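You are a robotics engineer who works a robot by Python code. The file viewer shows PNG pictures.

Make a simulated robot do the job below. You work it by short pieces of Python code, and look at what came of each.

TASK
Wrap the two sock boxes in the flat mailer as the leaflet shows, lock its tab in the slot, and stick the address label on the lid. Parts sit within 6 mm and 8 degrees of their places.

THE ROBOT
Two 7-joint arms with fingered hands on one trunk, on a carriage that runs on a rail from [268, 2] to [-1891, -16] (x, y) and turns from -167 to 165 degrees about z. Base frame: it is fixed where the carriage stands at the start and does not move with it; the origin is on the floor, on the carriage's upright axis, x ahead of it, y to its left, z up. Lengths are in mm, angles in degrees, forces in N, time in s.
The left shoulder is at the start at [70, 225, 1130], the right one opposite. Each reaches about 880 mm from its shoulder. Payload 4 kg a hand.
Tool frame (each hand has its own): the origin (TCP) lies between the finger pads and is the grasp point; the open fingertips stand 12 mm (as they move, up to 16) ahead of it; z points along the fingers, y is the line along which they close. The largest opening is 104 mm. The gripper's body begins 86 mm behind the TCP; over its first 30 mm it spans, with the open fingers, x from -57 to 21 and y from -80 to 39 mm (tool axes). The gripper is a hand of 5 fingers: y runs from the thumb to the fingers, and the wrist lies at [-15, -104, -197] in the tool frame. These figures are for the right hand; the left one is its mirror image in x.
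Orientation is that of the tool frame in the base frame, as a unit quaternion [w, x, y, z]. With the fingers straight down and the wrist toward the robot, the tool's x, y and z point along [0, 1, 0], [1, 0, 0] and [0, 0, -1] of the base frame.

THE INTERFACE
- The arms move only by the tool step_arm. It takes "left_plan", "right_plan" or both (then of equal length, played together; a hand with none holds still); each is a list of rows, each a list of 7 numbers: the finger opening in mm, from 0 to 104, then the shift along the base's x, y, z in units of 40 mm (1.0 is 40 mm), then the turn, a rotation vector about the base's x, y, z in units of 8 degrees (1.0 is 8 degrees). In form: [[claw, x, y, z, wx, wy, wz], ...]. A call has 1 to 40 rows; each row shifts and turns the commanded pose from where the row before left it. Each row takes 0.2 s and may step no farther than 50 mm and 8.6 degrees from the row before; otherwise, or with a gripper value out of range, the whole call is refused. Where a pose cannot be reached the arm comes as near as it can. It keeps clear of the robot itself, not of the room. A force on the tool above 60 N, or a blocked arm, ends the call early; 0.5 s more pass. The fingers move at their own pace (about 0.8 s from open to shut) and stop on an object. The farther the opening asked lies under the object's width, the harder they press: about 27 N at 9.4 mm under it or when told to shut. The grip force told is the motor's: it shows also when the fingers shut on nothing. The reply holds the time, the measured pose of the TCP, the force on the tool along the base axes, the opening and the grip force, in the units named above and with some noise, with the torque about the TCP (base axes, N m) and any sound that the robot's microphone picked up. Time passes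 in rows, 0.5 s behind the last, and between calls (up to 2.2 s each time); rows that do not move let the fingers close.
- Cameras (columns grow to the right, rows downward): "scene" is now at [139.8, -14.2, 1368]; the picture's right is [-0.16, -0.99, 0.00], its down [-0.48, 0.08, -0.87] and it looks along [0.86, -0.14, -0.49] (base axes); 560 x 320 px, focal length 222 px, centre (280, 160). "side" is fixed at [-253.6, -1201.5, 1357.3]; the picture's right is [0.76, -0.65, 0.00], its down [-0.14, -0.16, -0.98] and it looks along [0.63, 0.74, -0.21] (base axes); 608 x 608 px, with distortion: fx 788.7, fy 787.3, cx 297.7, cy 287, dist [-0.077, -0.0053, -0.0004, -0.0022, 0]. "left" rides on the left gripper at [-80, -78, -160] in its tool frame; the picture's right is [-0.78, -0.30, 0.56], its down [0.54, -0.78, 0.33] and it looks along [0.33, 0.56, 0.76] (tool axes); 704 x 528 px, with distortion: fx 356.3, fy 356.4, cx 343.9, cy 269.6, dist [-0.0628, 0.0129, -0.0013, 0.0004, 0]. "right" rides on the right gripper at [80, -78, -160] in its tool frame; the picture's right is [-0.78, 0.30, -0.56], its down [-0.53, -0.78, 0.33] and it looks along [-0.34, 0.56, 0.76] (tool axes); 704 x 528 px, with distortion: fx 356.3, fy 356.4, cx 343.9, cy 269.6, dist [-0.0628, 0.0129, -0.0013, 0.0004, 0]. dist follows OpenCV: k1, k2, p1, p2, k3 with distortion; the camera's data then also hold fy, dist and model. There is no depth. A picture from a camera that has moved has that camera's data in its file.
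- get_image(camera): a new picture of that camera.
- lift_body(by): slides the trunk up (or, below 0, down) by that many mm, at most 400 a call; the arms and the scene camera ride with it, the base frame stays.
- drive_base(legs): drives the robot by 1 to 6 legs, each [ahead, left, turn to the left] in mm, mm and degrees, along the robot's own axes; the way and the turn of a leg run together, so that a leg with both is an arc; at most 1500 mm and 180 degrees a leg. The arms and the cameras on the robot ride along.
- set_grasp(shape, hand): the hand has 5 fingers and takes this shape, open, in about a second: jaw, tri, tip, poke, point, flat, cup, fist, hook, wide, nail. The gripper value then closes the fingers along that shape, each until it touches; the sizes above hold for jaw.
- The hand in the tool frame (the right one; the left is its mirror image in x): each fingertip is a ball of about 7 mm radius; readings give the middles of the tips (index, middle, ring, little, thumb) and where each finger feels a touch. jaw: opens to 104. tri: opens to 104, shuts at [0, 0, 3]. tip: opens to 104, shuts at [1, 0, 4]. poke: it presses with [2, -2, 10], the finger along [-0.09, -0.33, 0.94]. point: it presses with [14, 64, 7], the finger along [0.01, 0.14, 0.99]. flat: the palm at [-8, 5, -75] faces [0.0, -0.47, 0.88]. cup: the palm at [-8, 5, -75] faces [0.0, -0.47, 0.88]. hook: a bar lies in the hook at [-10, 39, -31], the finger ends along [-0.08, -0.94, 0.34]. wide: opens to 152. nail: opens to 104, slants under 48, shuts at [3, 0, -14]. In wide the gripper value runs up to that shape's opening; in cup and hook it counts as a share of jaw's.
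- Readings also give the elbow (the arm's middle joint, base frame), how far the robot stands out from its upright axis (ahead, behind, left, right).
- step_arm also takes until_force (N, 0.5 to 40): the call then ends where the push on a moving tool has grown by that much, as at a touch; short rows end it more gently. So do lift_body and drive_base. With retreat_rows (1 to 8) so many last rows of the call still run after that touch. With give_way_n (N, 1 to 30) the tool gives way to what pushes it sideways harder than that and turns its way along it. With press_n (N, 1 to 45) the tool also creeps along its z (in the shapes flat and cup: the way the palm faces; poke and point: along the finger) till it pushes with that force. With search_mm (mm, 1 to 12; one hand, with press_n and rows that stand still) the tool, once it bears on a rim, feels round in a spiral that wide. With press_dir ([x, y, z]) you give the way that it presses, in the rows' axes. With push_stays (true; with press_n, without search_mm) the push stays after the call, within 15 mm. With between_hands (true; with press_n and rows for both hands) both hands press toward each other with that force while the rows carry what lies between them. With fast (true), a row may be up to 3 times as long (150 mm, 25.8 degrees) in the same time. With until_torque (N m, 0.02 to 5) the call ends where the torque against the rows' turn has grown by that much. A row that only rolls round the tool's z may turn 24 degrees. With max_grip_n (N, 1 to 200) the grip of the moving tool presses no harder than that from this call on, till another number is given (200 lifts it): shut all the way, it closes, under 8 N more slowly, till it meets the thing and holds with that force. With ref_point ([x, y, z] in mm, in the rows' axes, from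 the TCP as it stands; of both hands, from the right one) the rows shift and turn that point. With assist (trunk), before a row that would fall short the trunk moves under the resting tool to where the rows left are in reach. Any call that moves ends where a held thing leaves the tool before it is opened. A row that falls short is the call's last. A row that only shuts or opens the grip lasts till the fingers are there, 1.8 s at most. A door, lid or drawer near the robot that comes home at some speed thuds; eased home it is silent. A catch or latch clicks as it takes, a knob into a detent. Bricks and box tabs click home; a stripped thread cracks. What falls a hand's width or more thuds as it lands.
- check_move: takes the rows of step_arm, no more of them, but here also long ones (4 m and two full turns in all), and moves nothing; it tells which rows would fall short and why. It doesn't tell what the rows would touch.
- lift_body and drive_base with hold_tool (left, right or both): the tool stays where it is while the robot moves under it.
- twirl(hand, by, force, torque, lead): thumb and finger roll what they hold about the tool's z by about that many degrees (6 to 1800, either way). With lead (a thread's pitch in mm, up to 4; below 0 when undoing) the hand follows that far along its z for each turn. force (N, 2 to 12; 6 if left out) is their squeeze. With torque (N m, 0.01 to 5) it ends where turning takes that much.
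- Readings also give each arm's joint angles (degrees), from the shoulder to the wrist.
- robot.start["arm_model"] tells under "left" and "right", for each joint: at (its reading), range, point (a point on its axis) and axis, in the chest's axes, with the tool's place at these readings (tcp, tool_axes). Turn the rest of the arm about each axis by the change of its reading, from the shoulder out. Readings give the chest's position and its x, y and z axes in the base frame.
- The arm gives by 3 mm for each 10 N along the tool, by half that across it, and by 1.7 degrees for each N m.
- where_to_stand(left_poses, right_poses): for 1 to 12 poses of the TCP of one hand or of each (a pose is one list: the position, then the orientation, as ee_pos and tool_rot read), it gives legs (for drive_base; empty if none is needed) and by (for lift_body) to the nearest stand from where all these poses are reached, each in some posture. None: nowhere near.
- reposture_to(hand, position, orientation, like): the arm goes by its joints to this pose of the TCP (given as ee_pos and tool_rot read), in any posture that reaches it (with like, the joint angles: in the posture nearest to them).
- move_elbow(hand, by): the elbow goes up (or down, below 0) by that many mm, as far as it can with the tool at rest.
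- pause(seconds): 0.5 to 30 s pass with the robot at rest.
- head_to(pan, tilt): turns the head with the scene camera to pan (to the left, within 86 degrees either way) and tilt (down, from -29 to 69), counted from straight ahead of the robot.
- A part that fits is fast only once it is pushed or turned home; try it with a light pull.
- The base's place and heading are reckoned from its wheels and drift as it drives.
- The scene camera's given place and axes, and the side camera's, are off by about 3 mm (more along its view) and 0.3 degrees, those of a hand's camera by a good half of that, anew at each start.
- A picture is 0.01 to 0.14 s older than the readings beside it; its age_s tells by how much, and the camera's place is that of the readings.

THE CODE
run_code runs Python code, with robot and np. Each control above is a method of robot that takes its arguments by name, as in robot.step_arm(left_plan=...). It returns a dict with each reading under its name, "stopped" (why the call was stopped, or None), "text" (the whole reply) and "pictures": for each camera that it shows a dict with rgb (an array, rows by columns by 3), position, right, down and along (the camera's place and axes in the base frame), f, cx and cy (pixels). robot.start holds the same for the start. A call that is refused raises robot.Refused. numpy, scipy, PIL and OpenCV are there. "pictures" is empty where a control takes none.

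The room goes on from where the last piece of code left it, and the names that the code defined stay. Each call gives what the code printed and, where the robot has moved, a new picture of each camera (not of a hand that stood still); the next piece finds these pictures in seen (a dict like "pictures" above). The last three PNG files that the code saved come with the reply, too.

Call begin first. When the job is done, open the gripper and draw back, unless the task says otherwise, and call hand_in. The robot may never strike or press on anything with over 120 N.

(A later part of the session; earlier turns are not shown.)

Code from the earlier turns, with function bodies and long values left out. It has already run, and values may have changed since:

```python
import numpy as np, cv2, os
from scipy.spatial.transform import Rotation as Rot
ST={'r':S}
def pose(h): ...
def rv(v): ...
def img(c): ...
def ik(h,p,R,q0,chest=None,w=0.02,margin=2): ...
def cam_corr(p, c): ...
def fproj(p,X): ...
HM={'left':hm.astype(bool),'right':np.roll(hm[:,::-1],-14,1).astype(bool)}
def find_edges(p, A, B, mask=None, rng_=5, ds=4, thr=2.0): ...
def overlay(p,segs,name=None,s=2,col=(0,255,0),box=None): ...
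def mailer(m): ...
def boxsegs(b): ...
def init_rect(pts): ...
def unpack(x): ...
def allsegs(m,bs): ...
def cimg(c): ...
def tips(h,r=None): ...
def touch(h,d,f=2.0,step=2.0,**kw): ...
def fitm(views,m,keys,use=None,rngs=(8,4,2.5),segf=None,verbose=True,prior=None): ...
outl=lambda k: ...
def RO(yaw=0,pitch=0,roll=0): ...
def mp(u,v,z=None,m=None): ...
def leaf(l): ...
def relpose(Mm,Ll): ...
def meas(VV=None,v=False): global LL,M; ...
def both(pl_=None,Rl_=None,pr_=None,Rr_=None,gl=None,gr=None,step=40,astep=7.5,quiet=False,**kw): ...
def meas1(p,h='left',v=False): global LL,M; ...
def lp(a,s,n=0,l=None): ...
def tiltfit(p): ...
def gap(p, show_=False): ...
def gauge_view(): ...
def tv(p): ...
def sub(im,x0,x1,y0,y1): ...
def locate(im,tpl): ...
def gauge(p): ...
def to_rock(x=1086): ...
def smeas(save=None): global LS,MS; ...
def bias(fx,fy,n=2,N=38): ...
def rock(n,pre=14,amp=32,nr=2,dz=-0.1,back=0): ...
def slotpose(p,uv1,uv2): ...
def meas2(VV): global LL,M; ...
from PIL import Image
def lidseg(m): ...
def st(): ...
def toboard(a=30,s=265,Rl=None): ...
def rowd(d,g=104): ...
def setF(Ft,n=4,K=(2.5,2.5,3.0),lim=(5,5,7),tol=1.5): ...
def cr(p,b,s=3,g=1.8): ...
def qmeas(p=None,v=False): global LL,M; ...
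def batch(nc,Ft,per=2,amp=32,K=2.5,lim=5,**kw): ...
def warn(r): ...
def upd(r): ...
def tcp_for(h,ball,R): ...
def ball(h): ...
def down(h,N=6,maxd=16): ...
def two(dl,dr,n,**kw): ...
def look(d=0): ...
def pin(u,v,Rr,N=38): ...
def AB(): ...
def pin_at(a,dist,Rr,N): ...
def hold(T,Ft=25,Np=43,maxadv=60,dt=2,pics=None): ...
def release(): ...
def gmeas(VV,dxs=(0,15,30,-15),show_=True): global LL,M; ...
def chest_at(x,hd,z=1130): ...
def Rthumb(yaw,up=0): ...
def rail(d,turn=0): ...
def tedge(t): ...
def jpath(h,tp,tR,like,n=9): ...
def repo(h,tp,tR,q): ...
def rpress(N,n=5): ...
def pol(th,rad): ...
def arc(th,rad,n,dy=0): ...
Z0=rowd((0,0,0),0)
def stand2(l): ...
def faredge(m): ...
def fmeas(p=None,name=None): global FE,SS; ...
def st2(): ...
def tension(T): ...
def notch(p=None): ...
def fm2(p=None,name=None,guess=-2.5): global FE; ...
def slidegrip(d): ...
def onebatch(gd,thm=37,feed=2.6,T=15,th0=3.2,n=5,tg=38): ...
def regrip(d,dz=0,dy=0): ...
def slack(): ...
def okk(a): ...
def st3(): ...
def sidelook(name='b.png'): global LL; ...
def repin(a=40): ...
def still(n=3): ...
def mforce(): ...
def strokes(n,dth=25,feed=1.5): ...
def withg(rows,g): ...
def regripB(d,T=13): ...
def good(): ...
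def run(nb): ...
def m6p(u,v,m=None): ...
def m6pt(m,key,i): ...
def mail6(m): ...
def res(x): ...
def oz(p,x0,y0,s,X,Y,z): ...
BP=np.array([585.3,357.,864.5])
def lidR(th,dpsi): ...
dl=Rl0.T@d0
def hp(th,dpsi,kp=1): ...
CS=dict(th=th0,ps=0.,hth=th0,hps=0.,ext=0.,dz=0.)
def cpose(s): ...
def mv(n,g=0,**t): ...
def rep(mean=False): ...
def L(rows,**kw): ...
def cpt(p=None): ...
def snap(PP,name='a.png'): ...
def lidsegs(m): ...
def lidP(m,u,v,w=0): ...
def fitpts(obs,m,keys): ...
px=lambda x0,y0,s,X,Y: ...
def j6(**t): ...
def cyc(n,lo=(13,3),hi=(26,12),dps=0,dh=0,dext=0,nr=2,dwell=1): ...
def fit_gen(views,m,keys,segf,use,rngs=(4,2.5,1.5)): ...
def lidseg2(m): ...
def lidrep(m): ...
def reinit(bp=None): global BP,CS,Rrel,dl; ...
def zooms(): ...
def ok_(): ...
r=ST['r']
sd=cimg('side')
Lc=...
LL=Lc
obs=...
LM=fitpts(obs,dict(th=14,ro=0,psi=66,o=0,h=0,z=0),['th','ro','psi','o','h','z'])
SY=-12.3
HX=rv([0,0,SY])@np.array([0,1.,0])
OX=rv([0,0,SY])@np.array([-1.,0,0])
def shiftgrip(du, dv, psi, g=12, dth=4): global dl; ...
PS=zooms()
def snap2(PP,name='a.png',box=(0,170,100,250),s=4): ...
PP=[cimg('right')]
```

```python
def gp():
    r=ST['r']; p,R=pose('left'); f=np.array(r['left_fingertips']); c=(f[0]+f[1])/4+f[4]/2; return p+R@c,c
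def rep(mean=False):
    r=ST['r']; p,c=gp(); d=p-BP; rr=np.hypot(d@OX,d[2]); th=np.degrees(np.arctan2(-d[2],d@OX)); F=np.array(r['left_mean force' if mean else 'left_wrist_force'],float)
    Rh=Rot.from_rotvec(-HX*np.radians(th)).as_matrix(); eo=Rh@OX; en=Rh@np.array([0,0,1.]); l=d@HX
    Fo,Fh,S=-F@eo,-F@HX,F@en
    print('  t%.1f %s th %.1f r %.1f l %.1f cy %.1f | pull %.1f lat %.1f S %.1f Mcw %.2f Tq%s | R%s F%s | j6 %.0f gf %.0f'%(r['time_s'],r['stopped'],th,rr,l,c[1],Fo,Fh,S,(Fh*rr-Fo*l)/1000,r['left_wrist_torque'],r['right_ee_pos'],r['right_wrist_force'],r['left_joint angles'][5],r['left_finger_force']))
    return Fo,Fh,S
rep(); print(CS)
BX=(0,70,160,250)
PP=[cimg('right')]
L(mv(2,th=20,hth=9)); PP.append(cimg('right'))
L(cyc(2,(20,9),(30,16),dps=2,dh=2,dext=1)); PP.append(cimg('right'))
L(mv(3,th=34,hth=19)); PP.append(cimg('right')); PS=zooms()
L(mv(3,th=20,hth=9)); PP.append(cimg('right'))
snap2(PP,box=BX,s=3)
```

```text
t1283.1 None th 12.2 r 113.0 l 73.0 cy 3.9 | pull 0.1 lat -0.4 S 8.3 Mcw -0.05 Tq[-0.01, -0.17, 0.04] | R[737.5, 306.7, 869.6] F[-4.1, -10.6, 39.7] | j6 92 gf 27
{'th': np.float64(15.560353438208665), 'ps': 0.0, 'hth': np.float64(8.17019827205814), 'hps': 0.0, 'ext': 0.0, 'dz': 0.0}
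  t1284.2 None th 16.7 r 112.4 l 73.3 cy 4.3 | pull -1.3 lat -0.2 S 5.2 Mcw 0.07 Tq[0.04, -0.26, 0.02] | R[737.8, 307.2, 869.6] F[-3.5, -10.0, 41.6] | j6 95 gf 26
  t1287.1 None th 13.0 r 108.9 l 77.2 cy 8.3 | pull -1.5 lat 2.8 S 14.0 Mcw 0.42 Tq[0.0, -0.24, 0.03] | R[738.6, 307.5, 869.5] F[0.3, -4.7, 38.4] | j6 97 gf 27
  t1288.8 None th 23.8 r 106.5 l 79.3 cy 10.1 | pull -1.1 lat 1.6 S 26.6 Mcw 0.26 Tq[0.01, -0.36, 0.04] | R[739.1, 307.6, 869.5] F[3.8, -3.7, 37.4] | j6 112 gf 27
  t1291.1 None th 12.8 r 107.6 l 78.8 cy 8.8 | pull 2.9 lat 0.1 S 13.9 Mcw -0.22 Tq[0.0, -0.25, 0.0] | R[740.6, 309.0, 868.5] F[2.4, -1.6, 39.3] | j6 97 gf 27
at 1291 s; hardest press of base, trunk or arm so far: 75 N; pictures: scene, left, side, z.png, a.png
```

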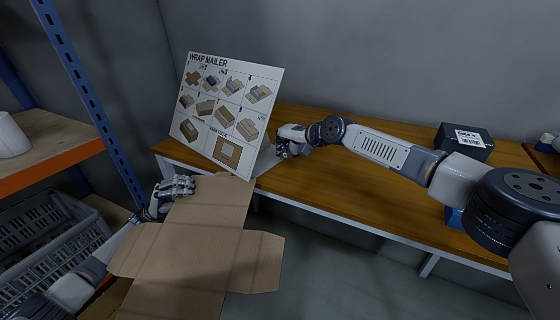

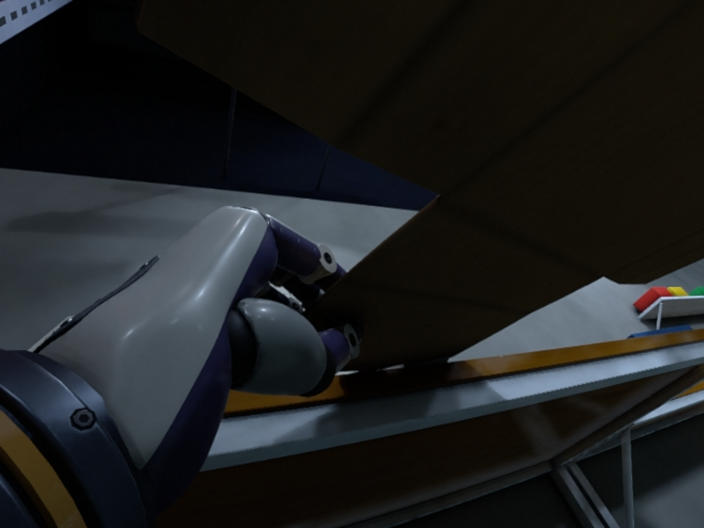

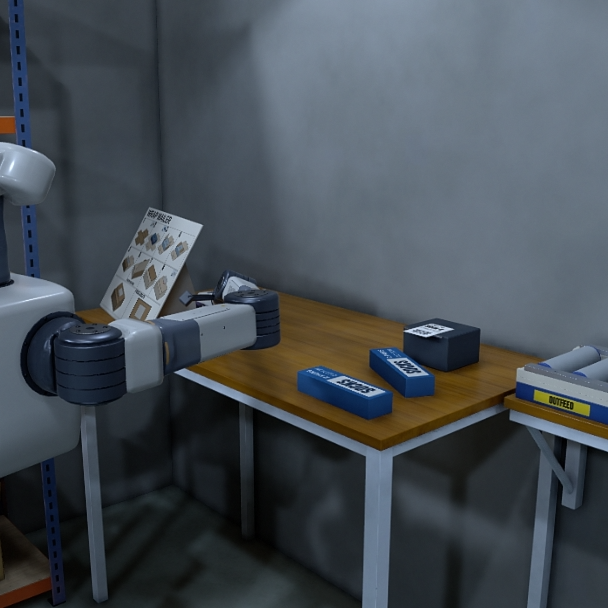

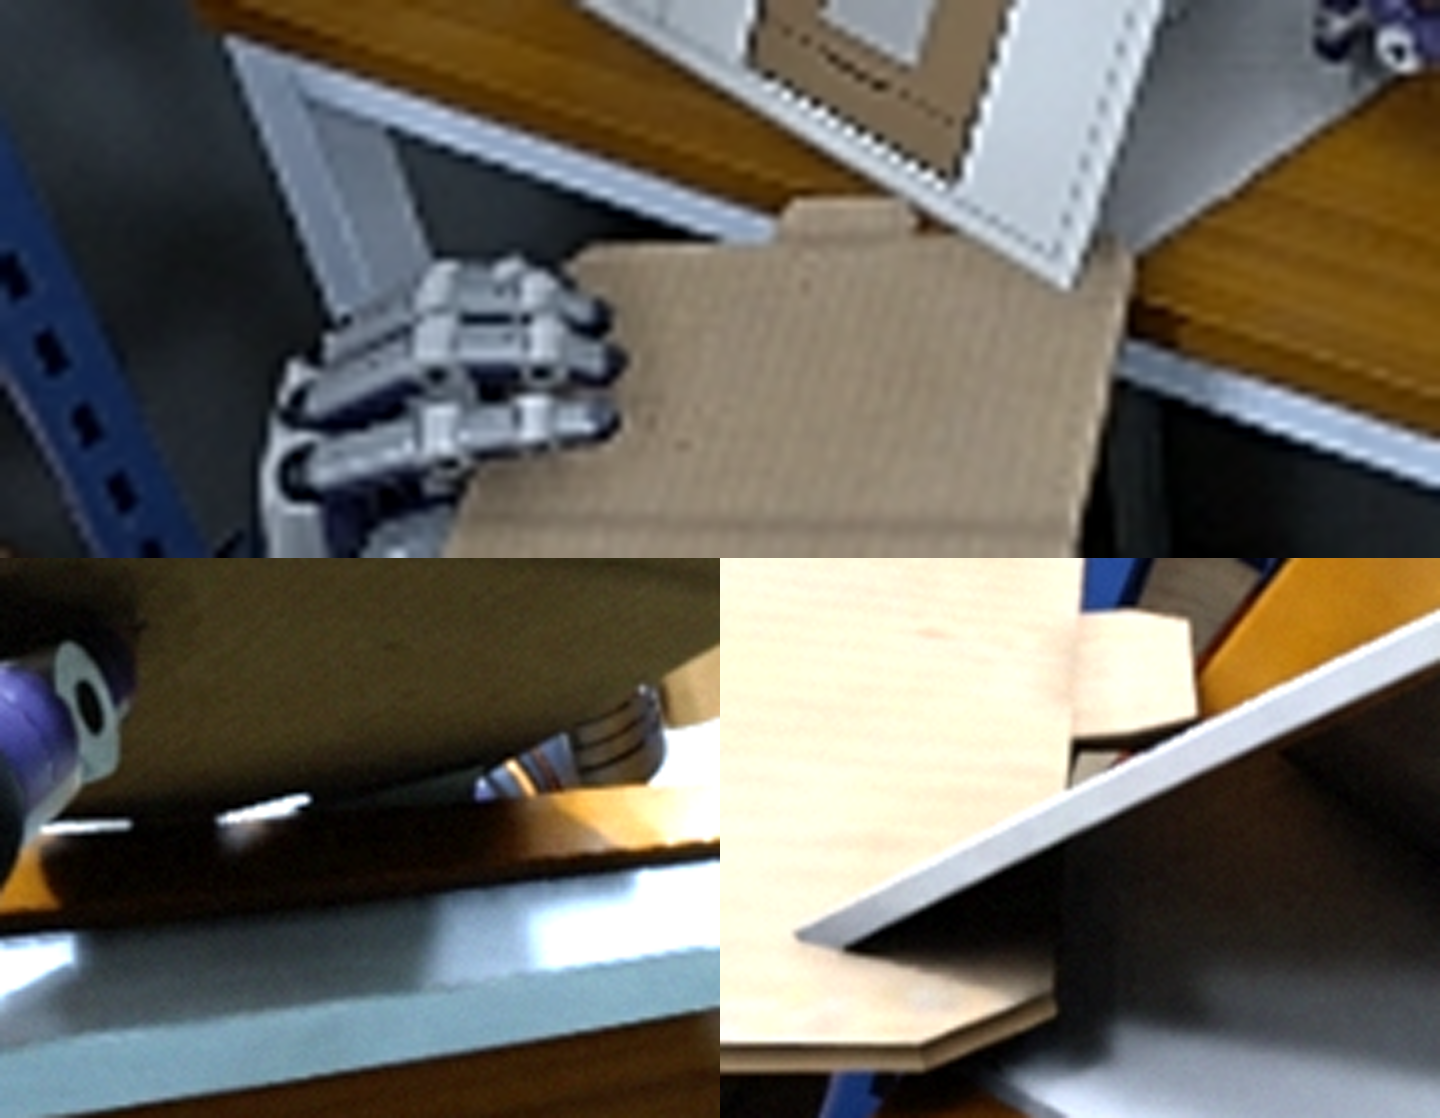

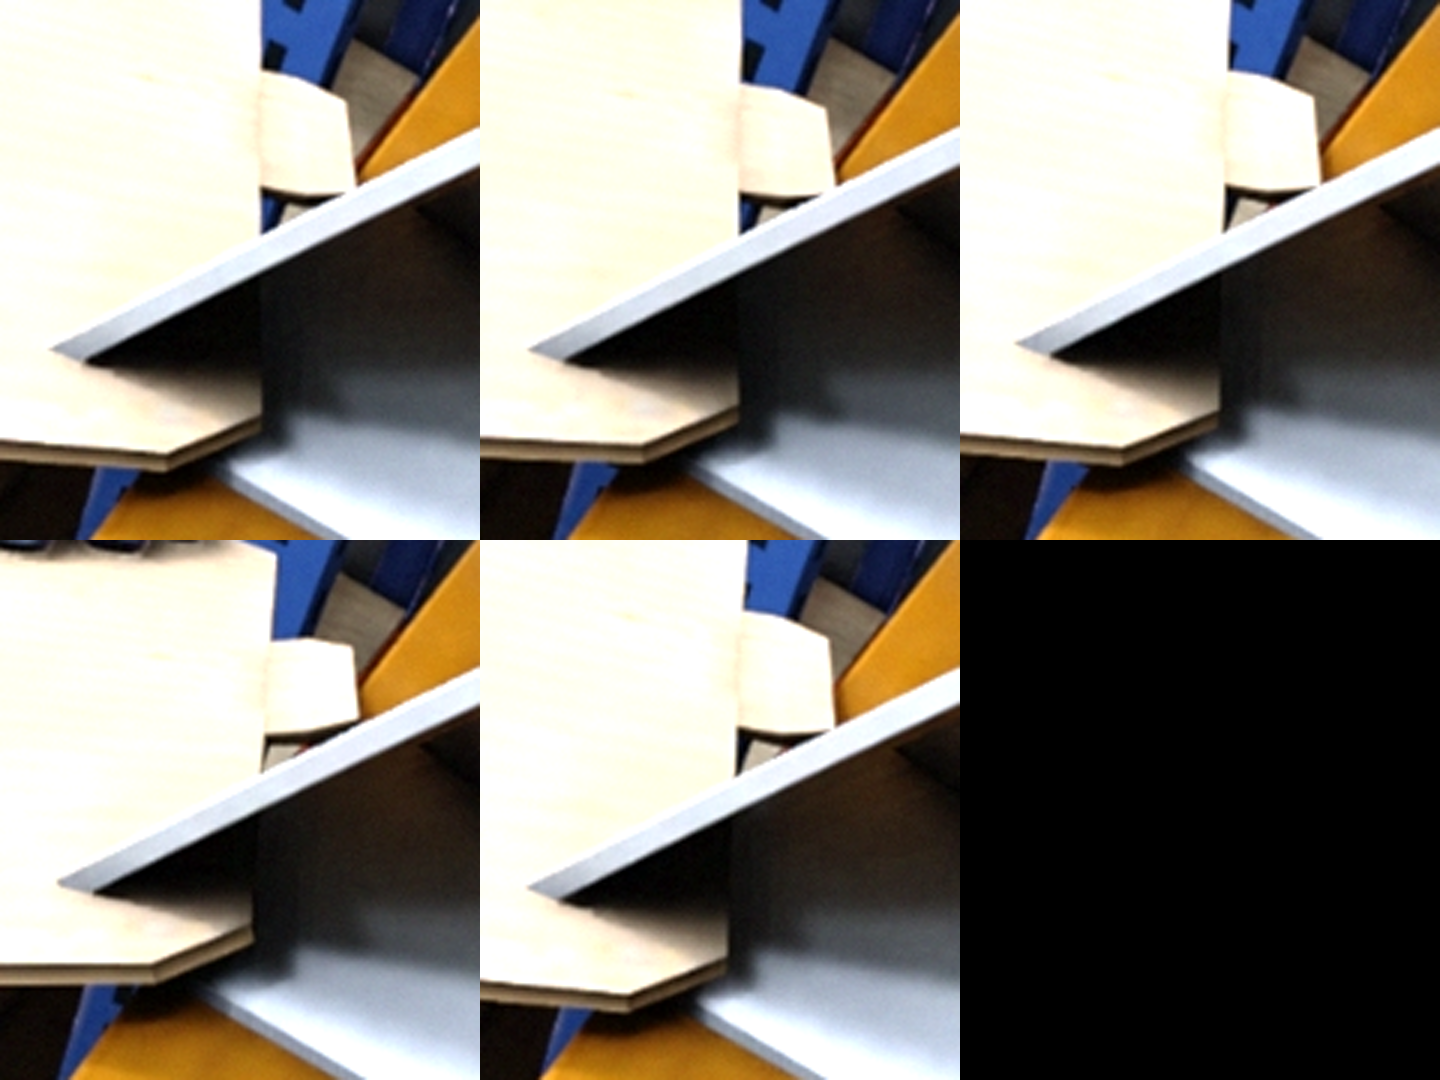

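```python
def lidseg2(m):
    P=lambda u,v,w=1.5:lidP(m,u,v,w); a=102.65; t=np.radians(m.get('tab',0)); T=lambda u,s:lidP(m,u,s*np.cos(t)-1.5*np.sin(t),s*np.sin(t)+1.5*np.cos(t))
    return {'far':(P(a,-96.8),P(a,-14)),'far2':(P(a,-30),P(a,-10)),'cham':(P(a,-10),P(a-10,0)),'lf':(P(a-10,0),P(74,0)),'lf2':(P(40,0),P(25,0)),'ln':(P(-25,0),P(-80,0)),'near':(P(-a,-96.8),P(-a,-80)),'cr':(P(a,-96.8),P(-a+30,-96.8)),
            'te':(T(20,15.3),T(-20,15.3)),'tf':(T(25,0),T(25,9)),'tn':(T(-25,0),T(-25,9)),'tf2':(T(25,9),T(20,15.3)),'tn2':(T(-25,9),T(-20,15.3))}
USE={'right':['far2','cham','lf','lf2','ln','te','tf','tn','tn2'],'scene':['far','ln','cr','te','near']}
def meas(init=None,show_=True):
    global LM,LL,SY,HX,OX,PS
    PS={c:cimg(c) for c in ['scene','right']}; sd=cimg('side')
    LL=fitm([('scene',PS['scene']),('side',sd)],LL,['x','y','yaw'],segf=leaf,rngs=(6,4,2),verbose=False)
    V=list(PS.items()); best=None
    p,c=gp(); d=p-BP; th=np.degrees(np.arctan2(-d[2],d@OX))
    for dp in (0,-3,3):
      for do in (0,-4,4):
        m={**LM,'th':th,'ro':1.,'z':0,'psi':LM['psi']+dp,'o':LM['o']+do,'tab':LM.get('tab',0),**(init or {})}
        m,e=fit_gen(V,m,['th','psi','o','h'],lidseg2,USE,rngs=(6,4))
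        m,e=fit_gen(V,m,['th','ro','psi','o','h','z','tab'],lidseg2,USE,rngs=(3,2))
        sc=sum(len(find_edges(p_,*lidseg2(m)[k],HM.get(h),1.5,ds=3)[0]) for h,p_ in V for k in USE[h])
        if best is None or sc>best[0]: best=(sc,m,e)
    LM=best[1]; O=lidP(LM,0,0); R=np.array([lidP(LM,1,0)-O,lidP(LM,0,1)-O,lidP(LM,0,0,1)-O]); A=R@(lp(0,0)-O); hh=R@(lp(1,0)-lp(0,0)); aB=-A[1]/hh[1]; Bw=lp(aB,0)
    print('  stand %.1f %.1f %.1f | lid th %.1f ro %.1f psi_rel %.1f tab %.0f | d %.1f aB %.1f uB %.1f B %s | grip %s | n %d'%(LL['x'],LL['y'],LL['yaw'],LM['th'],LM['ro'],np.degrees(np.arctan2(-hh[0],hh[1])),LM['tab'],-A[1],aB,A[0]+aB*hh[0],Bw.round(1),(R@(p-O)).round(0),best[0]))
    if show_: Image.fromarray(np.hstack([overlay(PS['scene'],list(lidseg2(LM).values())+list(leaf(LL).values()),s=6,box=(150,140,290,240)),overlay(PS['right'],list(lidseg2(LM).values())+list(leaf(LL).values()),s=3,box=(0,60,180,260))])).save('m.png')
    return Bw
LM=dict(th=13,ro=1,psi=57,o=-3,h=0,z=0,tab=0)
Bw=meas()
```

```text
stand 593.9 330.2 -12.9 | lid th 13.8 ro -0.7 psi_rel 60.3 tab -17 | d 17.7 aB 35.8 uB 48.3 B [601.9 365.1 863.5] | grip [-68. -60.  -1.] | n 140
at 1291 s; hardest press of base, trunk or arm so far: 75 N; pictures: m.png
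```

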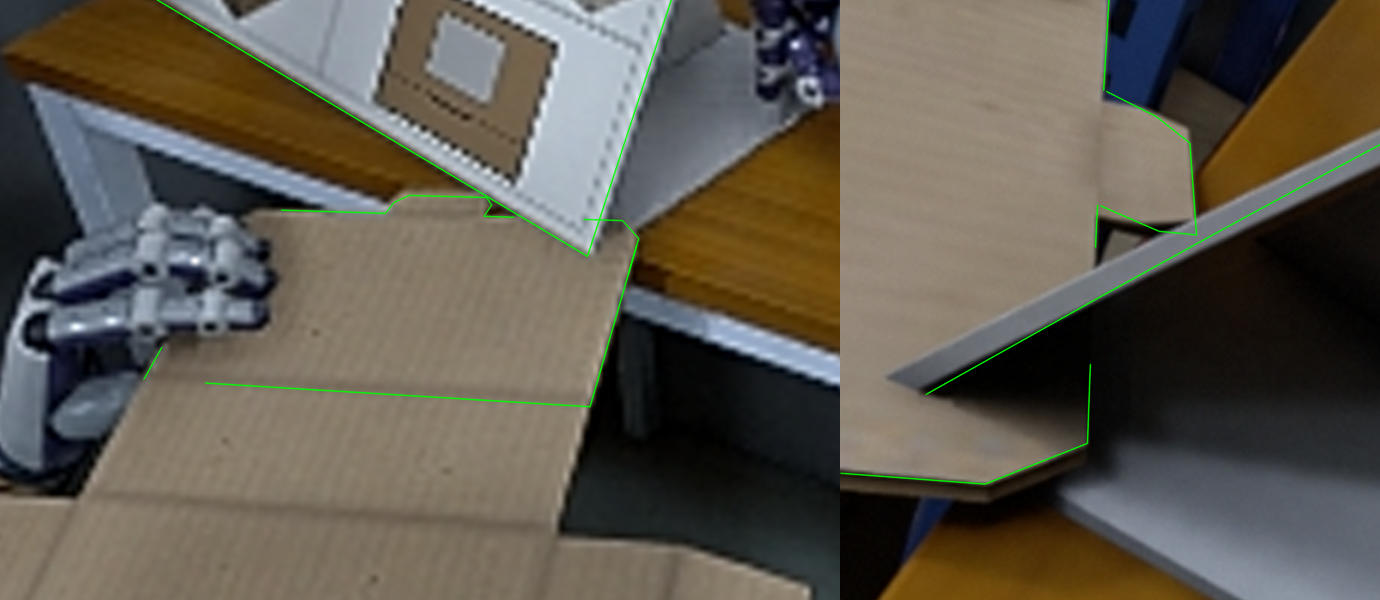

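```python
LM['tab']=0
PP=[cimg('right')]
L(mv(3,th=37,hth=16)); PP.append(cimg('right'))
if ok_():
    L(mv(1,th=33,hth=14,ps=CS['ps']+1.5)+mv(1,th=38,hth=16,ps=CS['ps']+1.5)+mv(1,th=34,hth=14,ps=CS['ps']+1)+mv(1,th=38,hth=16,ps=CS['ps']+1)); PP.append(cimg('right'))
snap2(PP,box=BX,s=3); PS=zooms()
```

```text
t1292.4 None th 25.4 r 105.6 l 80.1 cy 10.5 | pull -2.2 lat 1.0 S 29.7 Mcw 0.28 Tq[0.07, -0.53, 0.06] | R[741.2, 308.1, 870.6] F[6.5, -1.4, 37.1] | j6 109 gf 27
  t1294.2 None th 25.1 r 98.9 l 88.4 cy 10.5 | pull -3.7 lat 3.9 S 29.2 Mcw 0.71 Tq[0.06, -0.53, 0.05] | R[740.5, 306.0, 869.2] F[6.3, -2.6, 37.1] | j6 112 gf 27
at 1295 s; hardest press of base, trunk or arm so far: 75 N; pictures: scene, left, side, a.png, z.png
```

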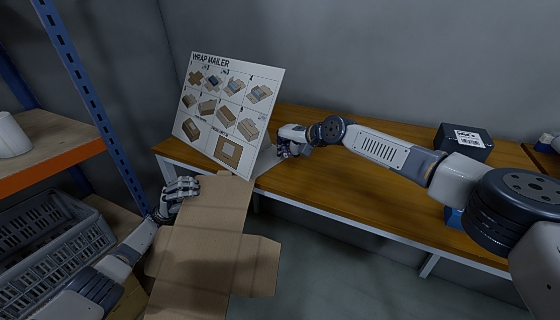

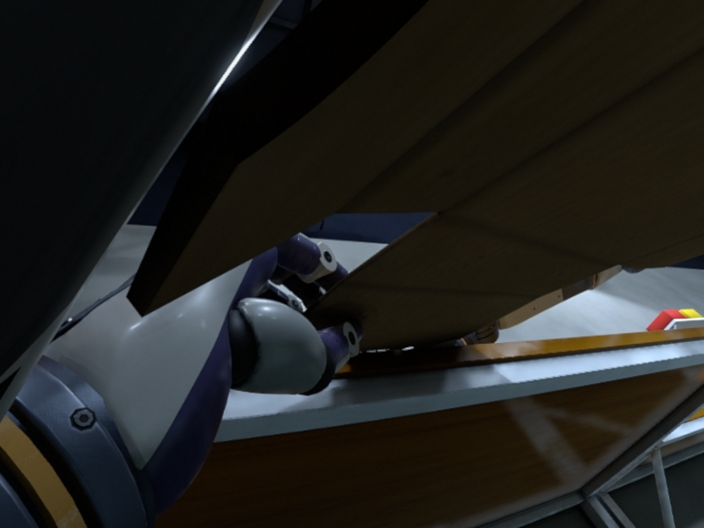

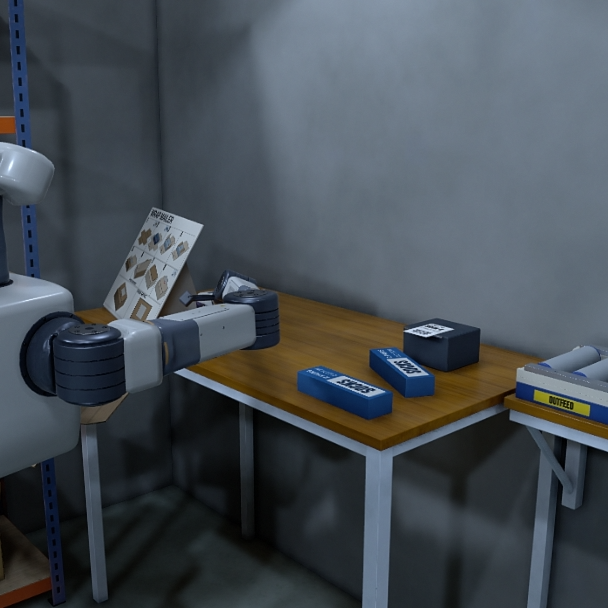

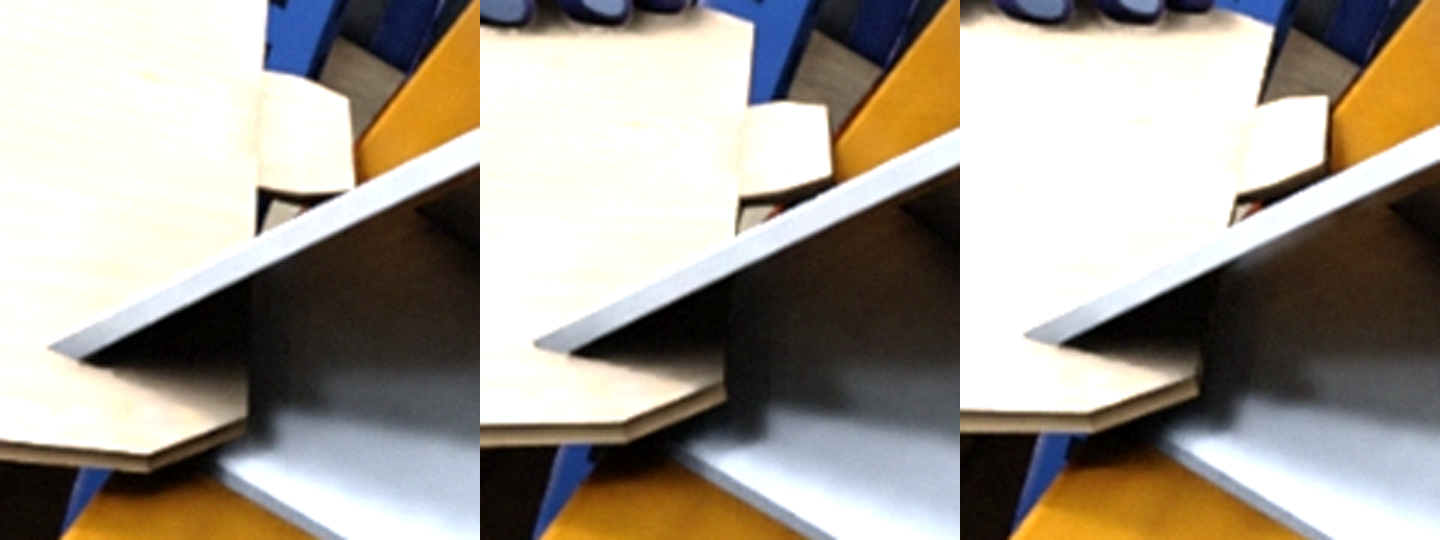

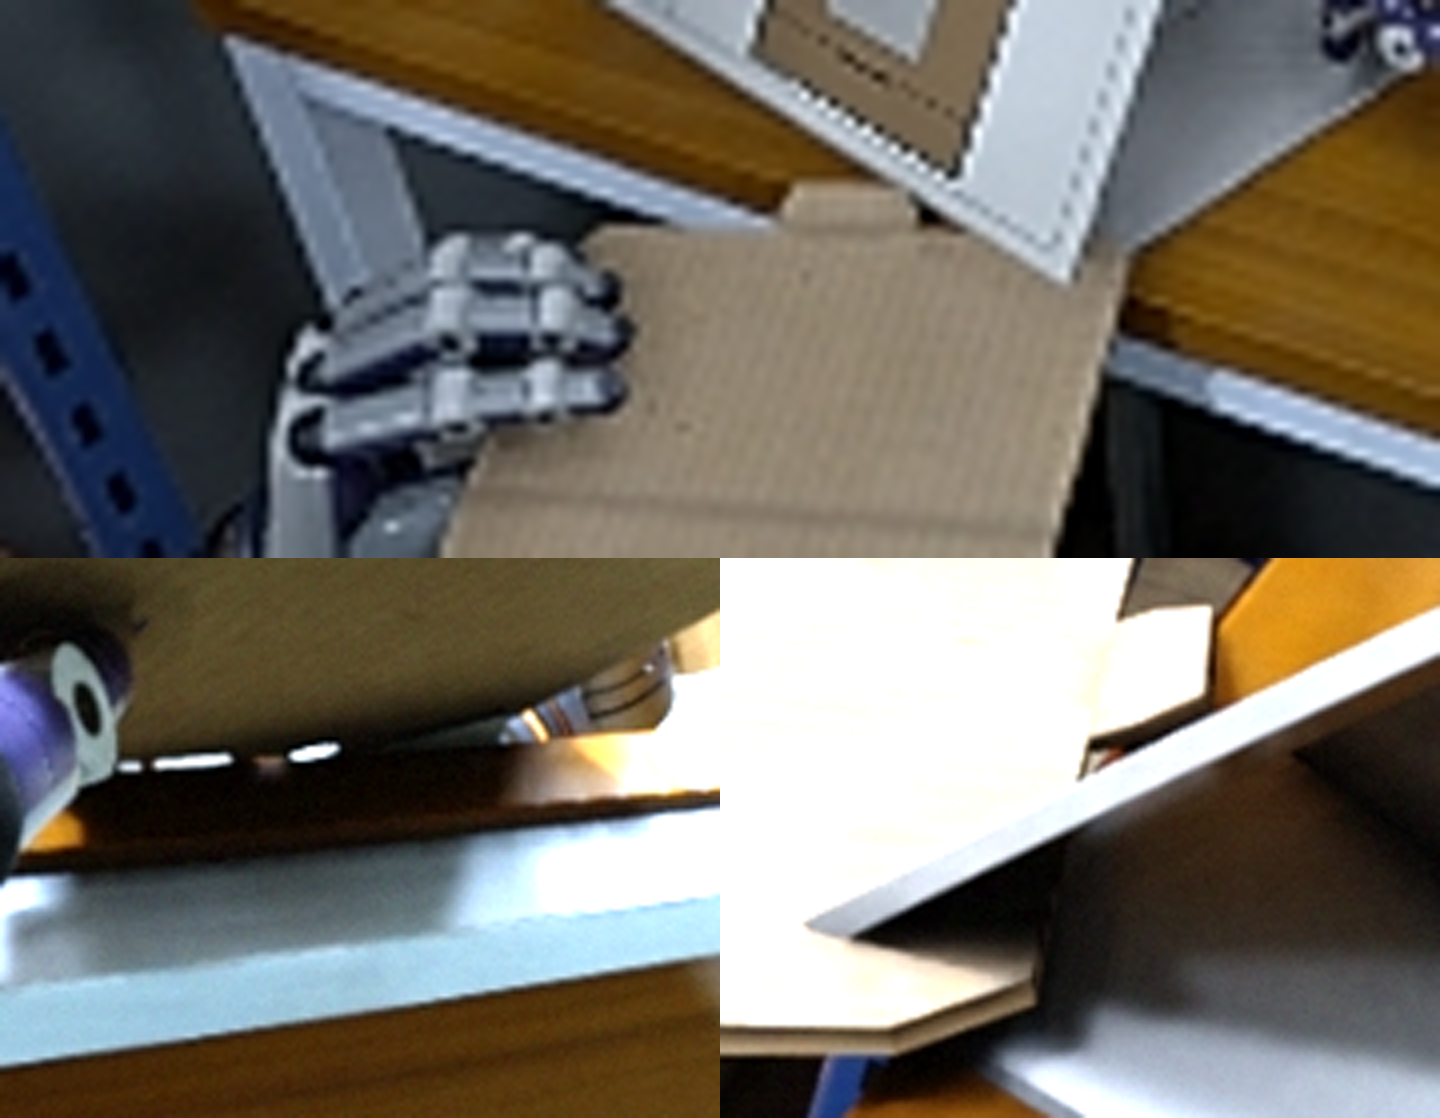

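```python
L(mv(3,th=21,hth=8)); LM['tab']=15; LM['psi']+=5
Bw=meas(); PS=zooms()
```

```text
t1298.4 None th 13.1 r 99.7 l 89.2 cy 8.8 | pull 0.8 lat 0.3 S 12.4 Mcw -0.05 Tq[-0.02, -0.21, -0.01] | R[740.4, 307.3, 869.1] F[4.0, -3.6, 40.1] | j6 97 gf 27
  stand 594.9 332.2 -14.4 | lid th 14.0 ro -0.1 psi_rel 61.9 tab 19 | d 17.3 aB 36.7 uB 47.8 B [604.1 367.7 863.5] | grip [-69. -57.   1.] | n 136
at 1301 s; hardest press of base, trunk or arm so far: 75 N; pictures: scene, left, side, m.png, z.png
```

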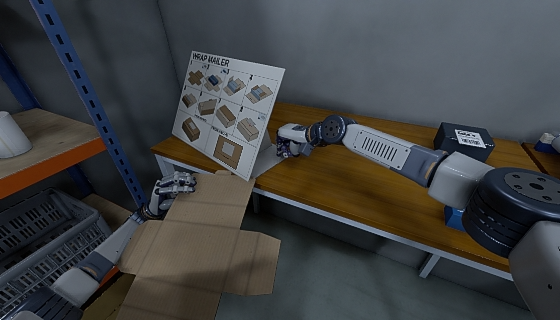

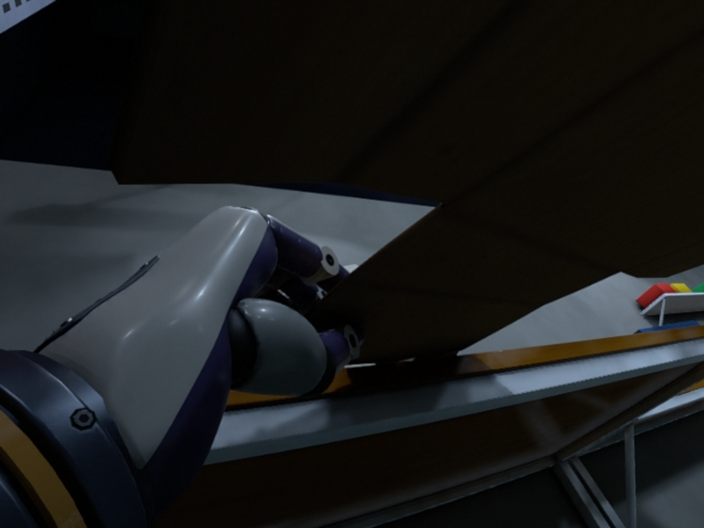

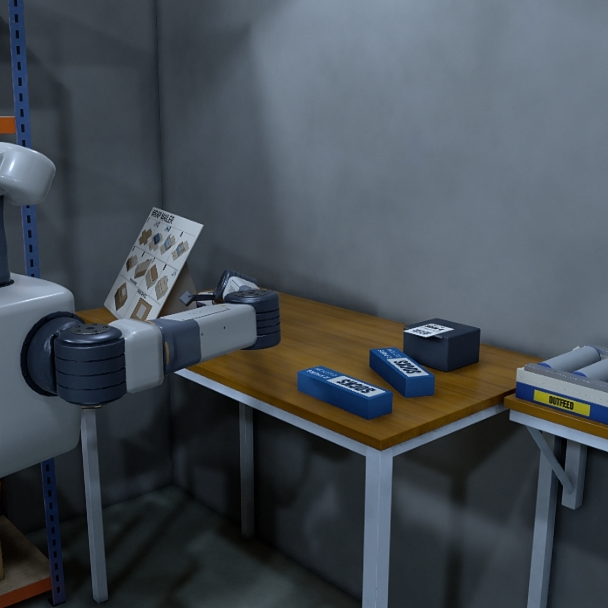

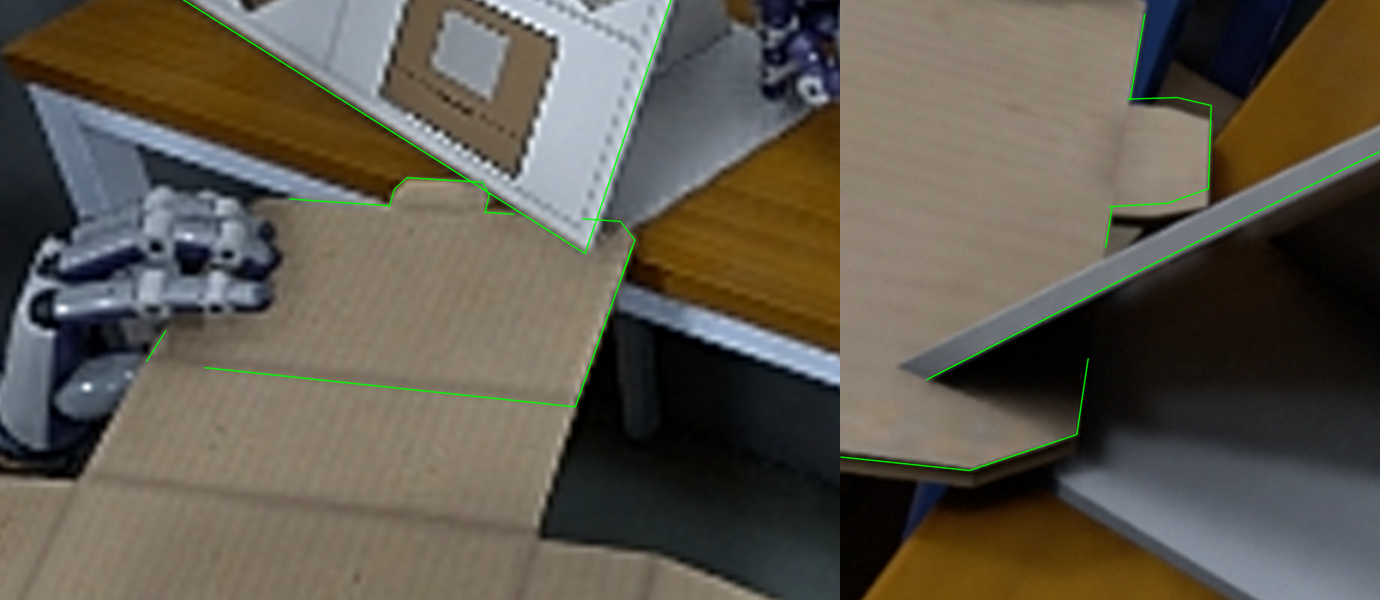

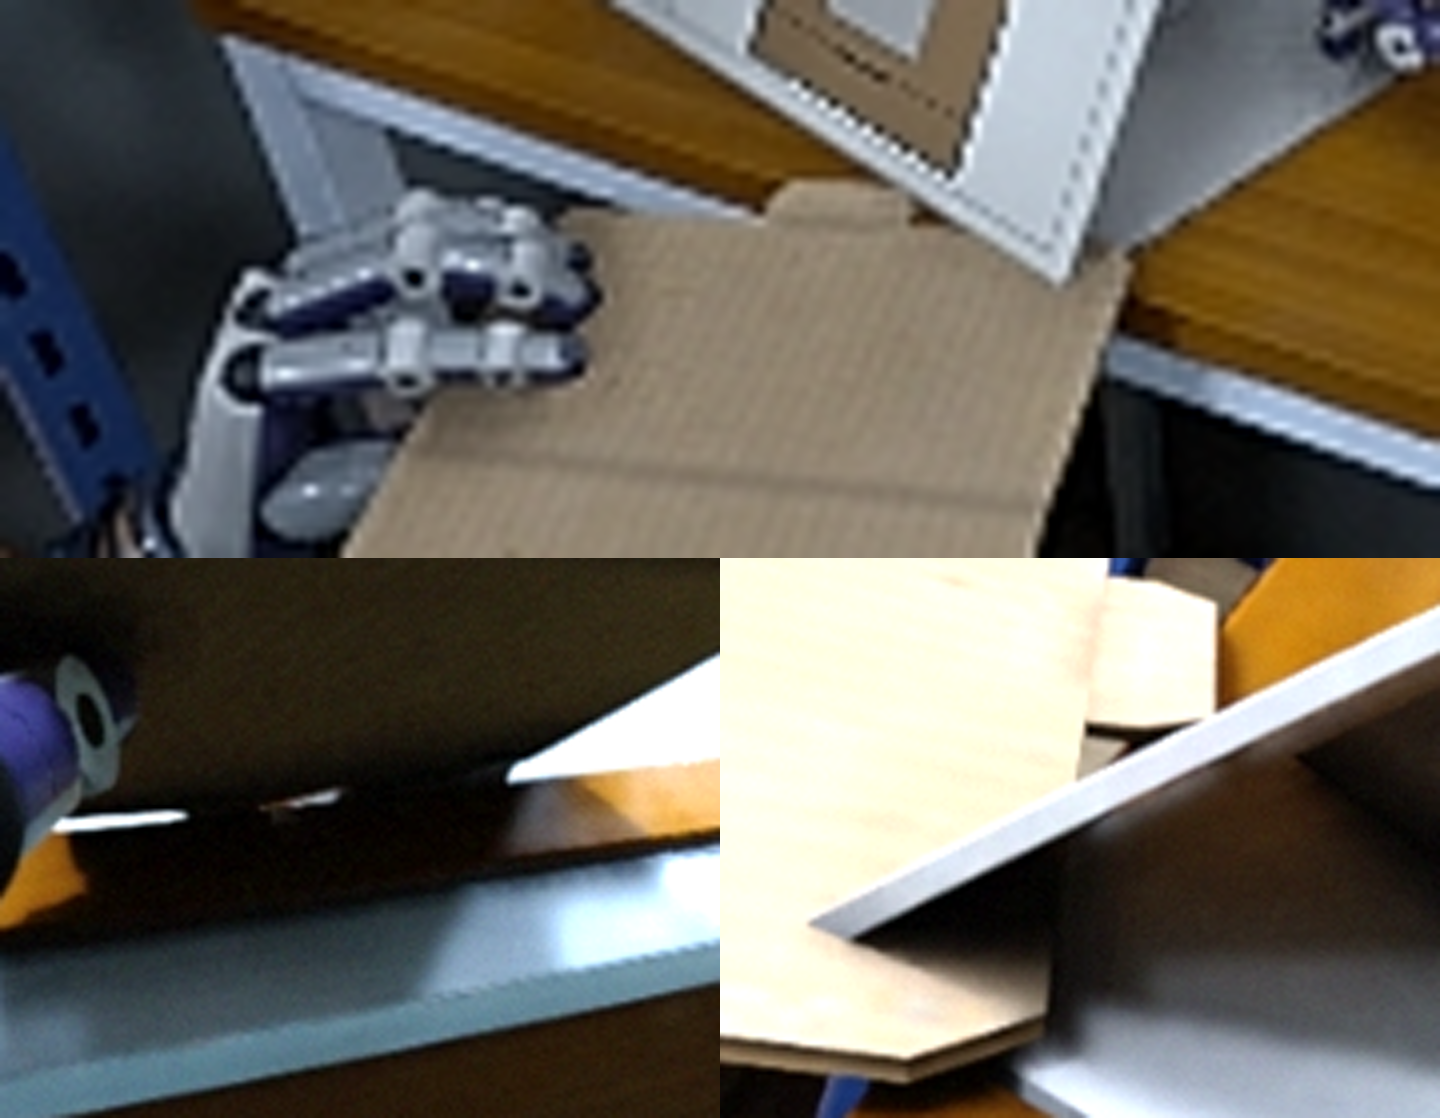

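```python
print(j6(th=38,hth=13,ps=CS['ps']+7))
PP=[cimg('right')]
rows=mv(3,th=38,hth=13)
for i in range(3):
    rows+=mv(2,th=27,hth=8,ps=CS['ps']+1.6)+[Z0]+mv(2,th=38,hth=13,ps=CS['ps']+0.9)+[Z0]
rows+=mv(2,th=24,hth=8)
L(rows); PP.append(cimg('right'))
LM['tab']=25; LM['psi']+=6
Bw=meas(); PS=zooms()
```

```text
(array([ 33.,  38., -21.,  34.,   0., 111.,  68.]), np.float64(0.0), np.float64(0.0))
  t1308.2 None th 14.7 r 88.1 l 101.2 cy 8.2 | pull -0.2 lat 1.3 S 15.5 Mcw 0.14 Tq[0.12, -0.33, 0.03] | R[740.1, 307.4, 869.0] F[4.5, -2.1, 37.8] | j6 100 gf 27
  stand 595.1 334.6 -15.1 | lid th 16.1 ro -0.3 psi_rel 66.7 tab 23 | d 14.8 aB 37.3 uB 47.3 B [604.8 370.6 863.5] | grip [-68. -54.   1.] | n 144
at 1311 s; hardest press of base, trunk or arm so far: 75 N; pictures: scene, left, side, m.png, z.png
```

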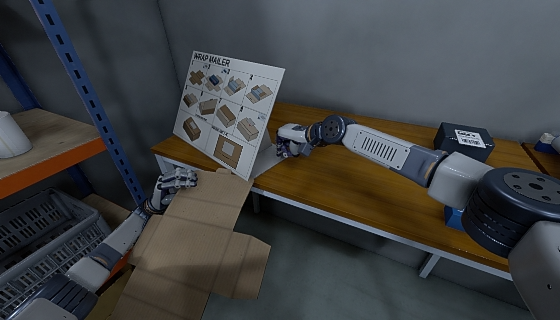

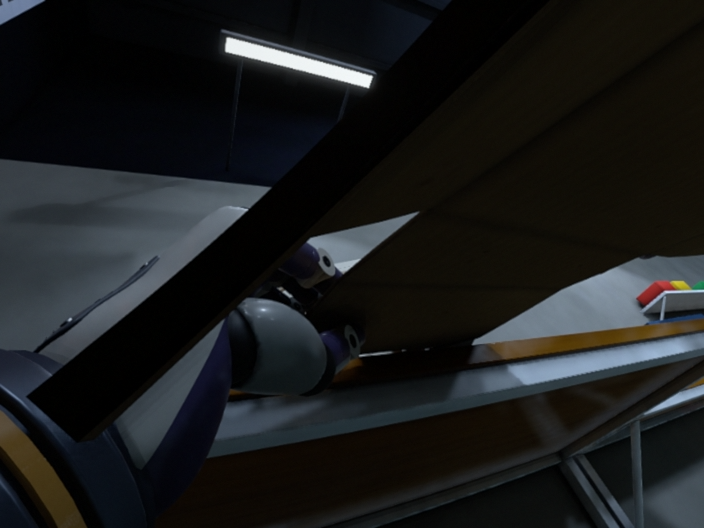

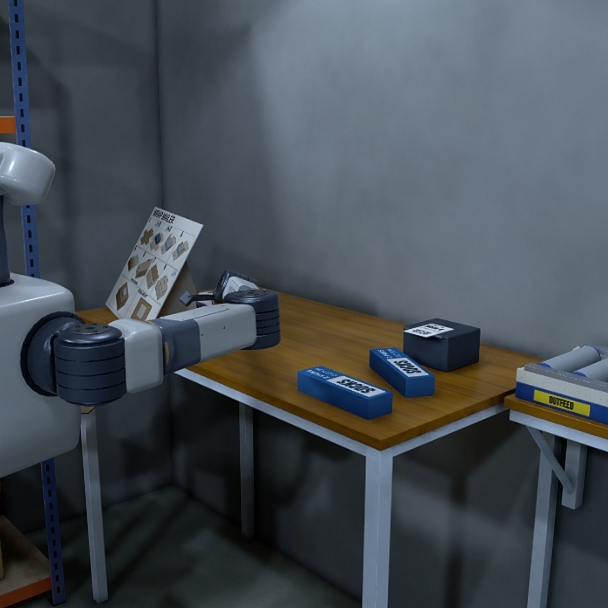

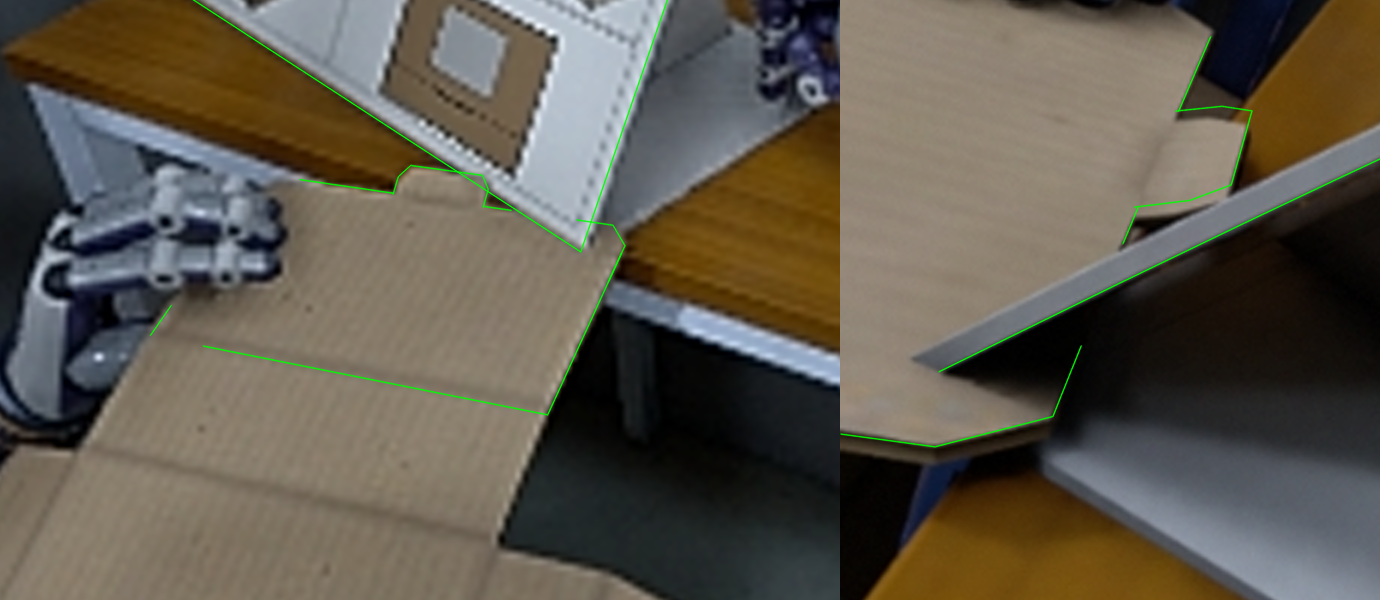

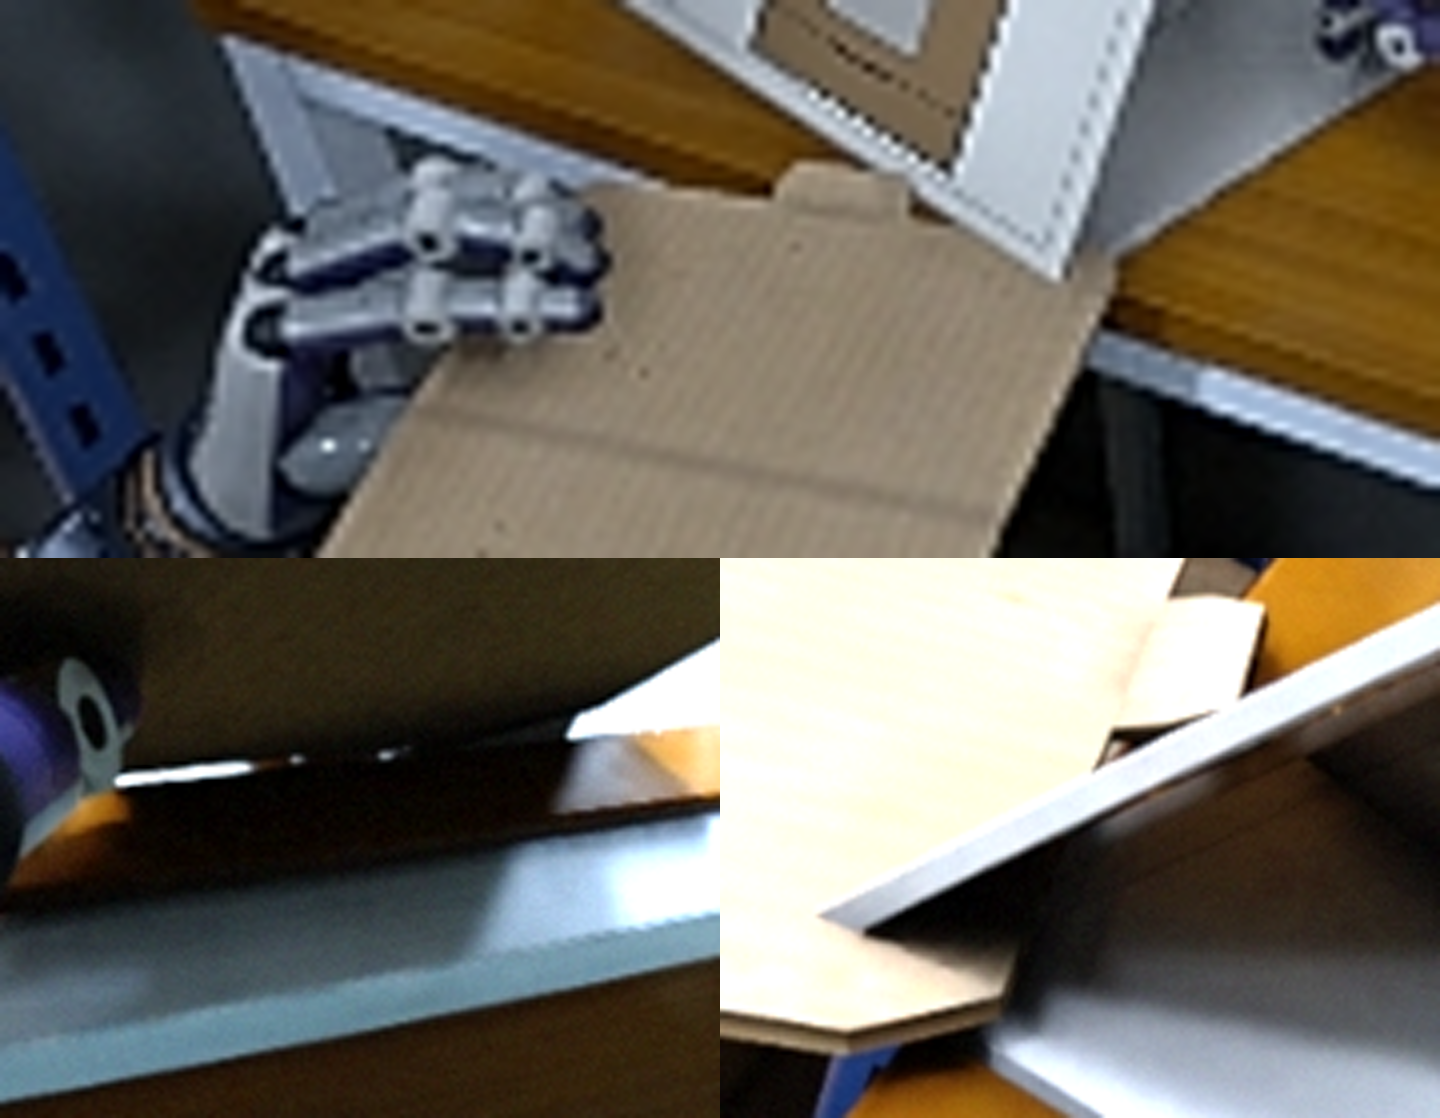

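```python
pR,RR=pose('right'); bR=ball('right') if 'ball' in globals() else pR
A0=lp(0,0); loc=rv([0,0,-LL['yaw']])@(pR-A0); print('pin in stand axes',loc)
for al,Ax in ((10,592),(20,590)):
    tgt=np.array([Ax,332,A0[2]])+rv([0,0,LL['yaw']+al])@loc
    qs,e,a=ik('right',tgt,RR,np.array(ST['r']['right_joint angles'],float)); print(tgt,qs.round(0),e)
    print(robot.check_move(right_plan=[rowd(tgt-pR)])['text'])
```

```text
pin in stand axes [147.1  11.6   5.5]
[739.5 330.4 869. ] [ 89.  -1. -92.  49. 116. -29. -29.] 0.0019474338980339364
every row is in reach
right fingertips at the last pose, as now bent (base frame): [[738.0, 339.0, 835.0], [743.0, 312.0, 880.0], [757.0, 302.0, 886.0], [767.0, 295.0, 891.0], [729.0, 318.0, 874.0]]
[735.6 356.  869. ] [ 88.  -6. -91.  43. 117. -30. -31.] 0.00484042363017232
every row is in reach
right fingertips at the last pose, as now bent (base frame): [[734.0, 364.0, 835.0], [739.0, 338.0, 880.0], [753.0, 327.0, 886.0], [764.0, 320.0, 891.0], [725.0, 343.0, 874.0]]
at 1313 s; hardest press of base, trunk or arm so far: 75 N; pictures: scene, side
```

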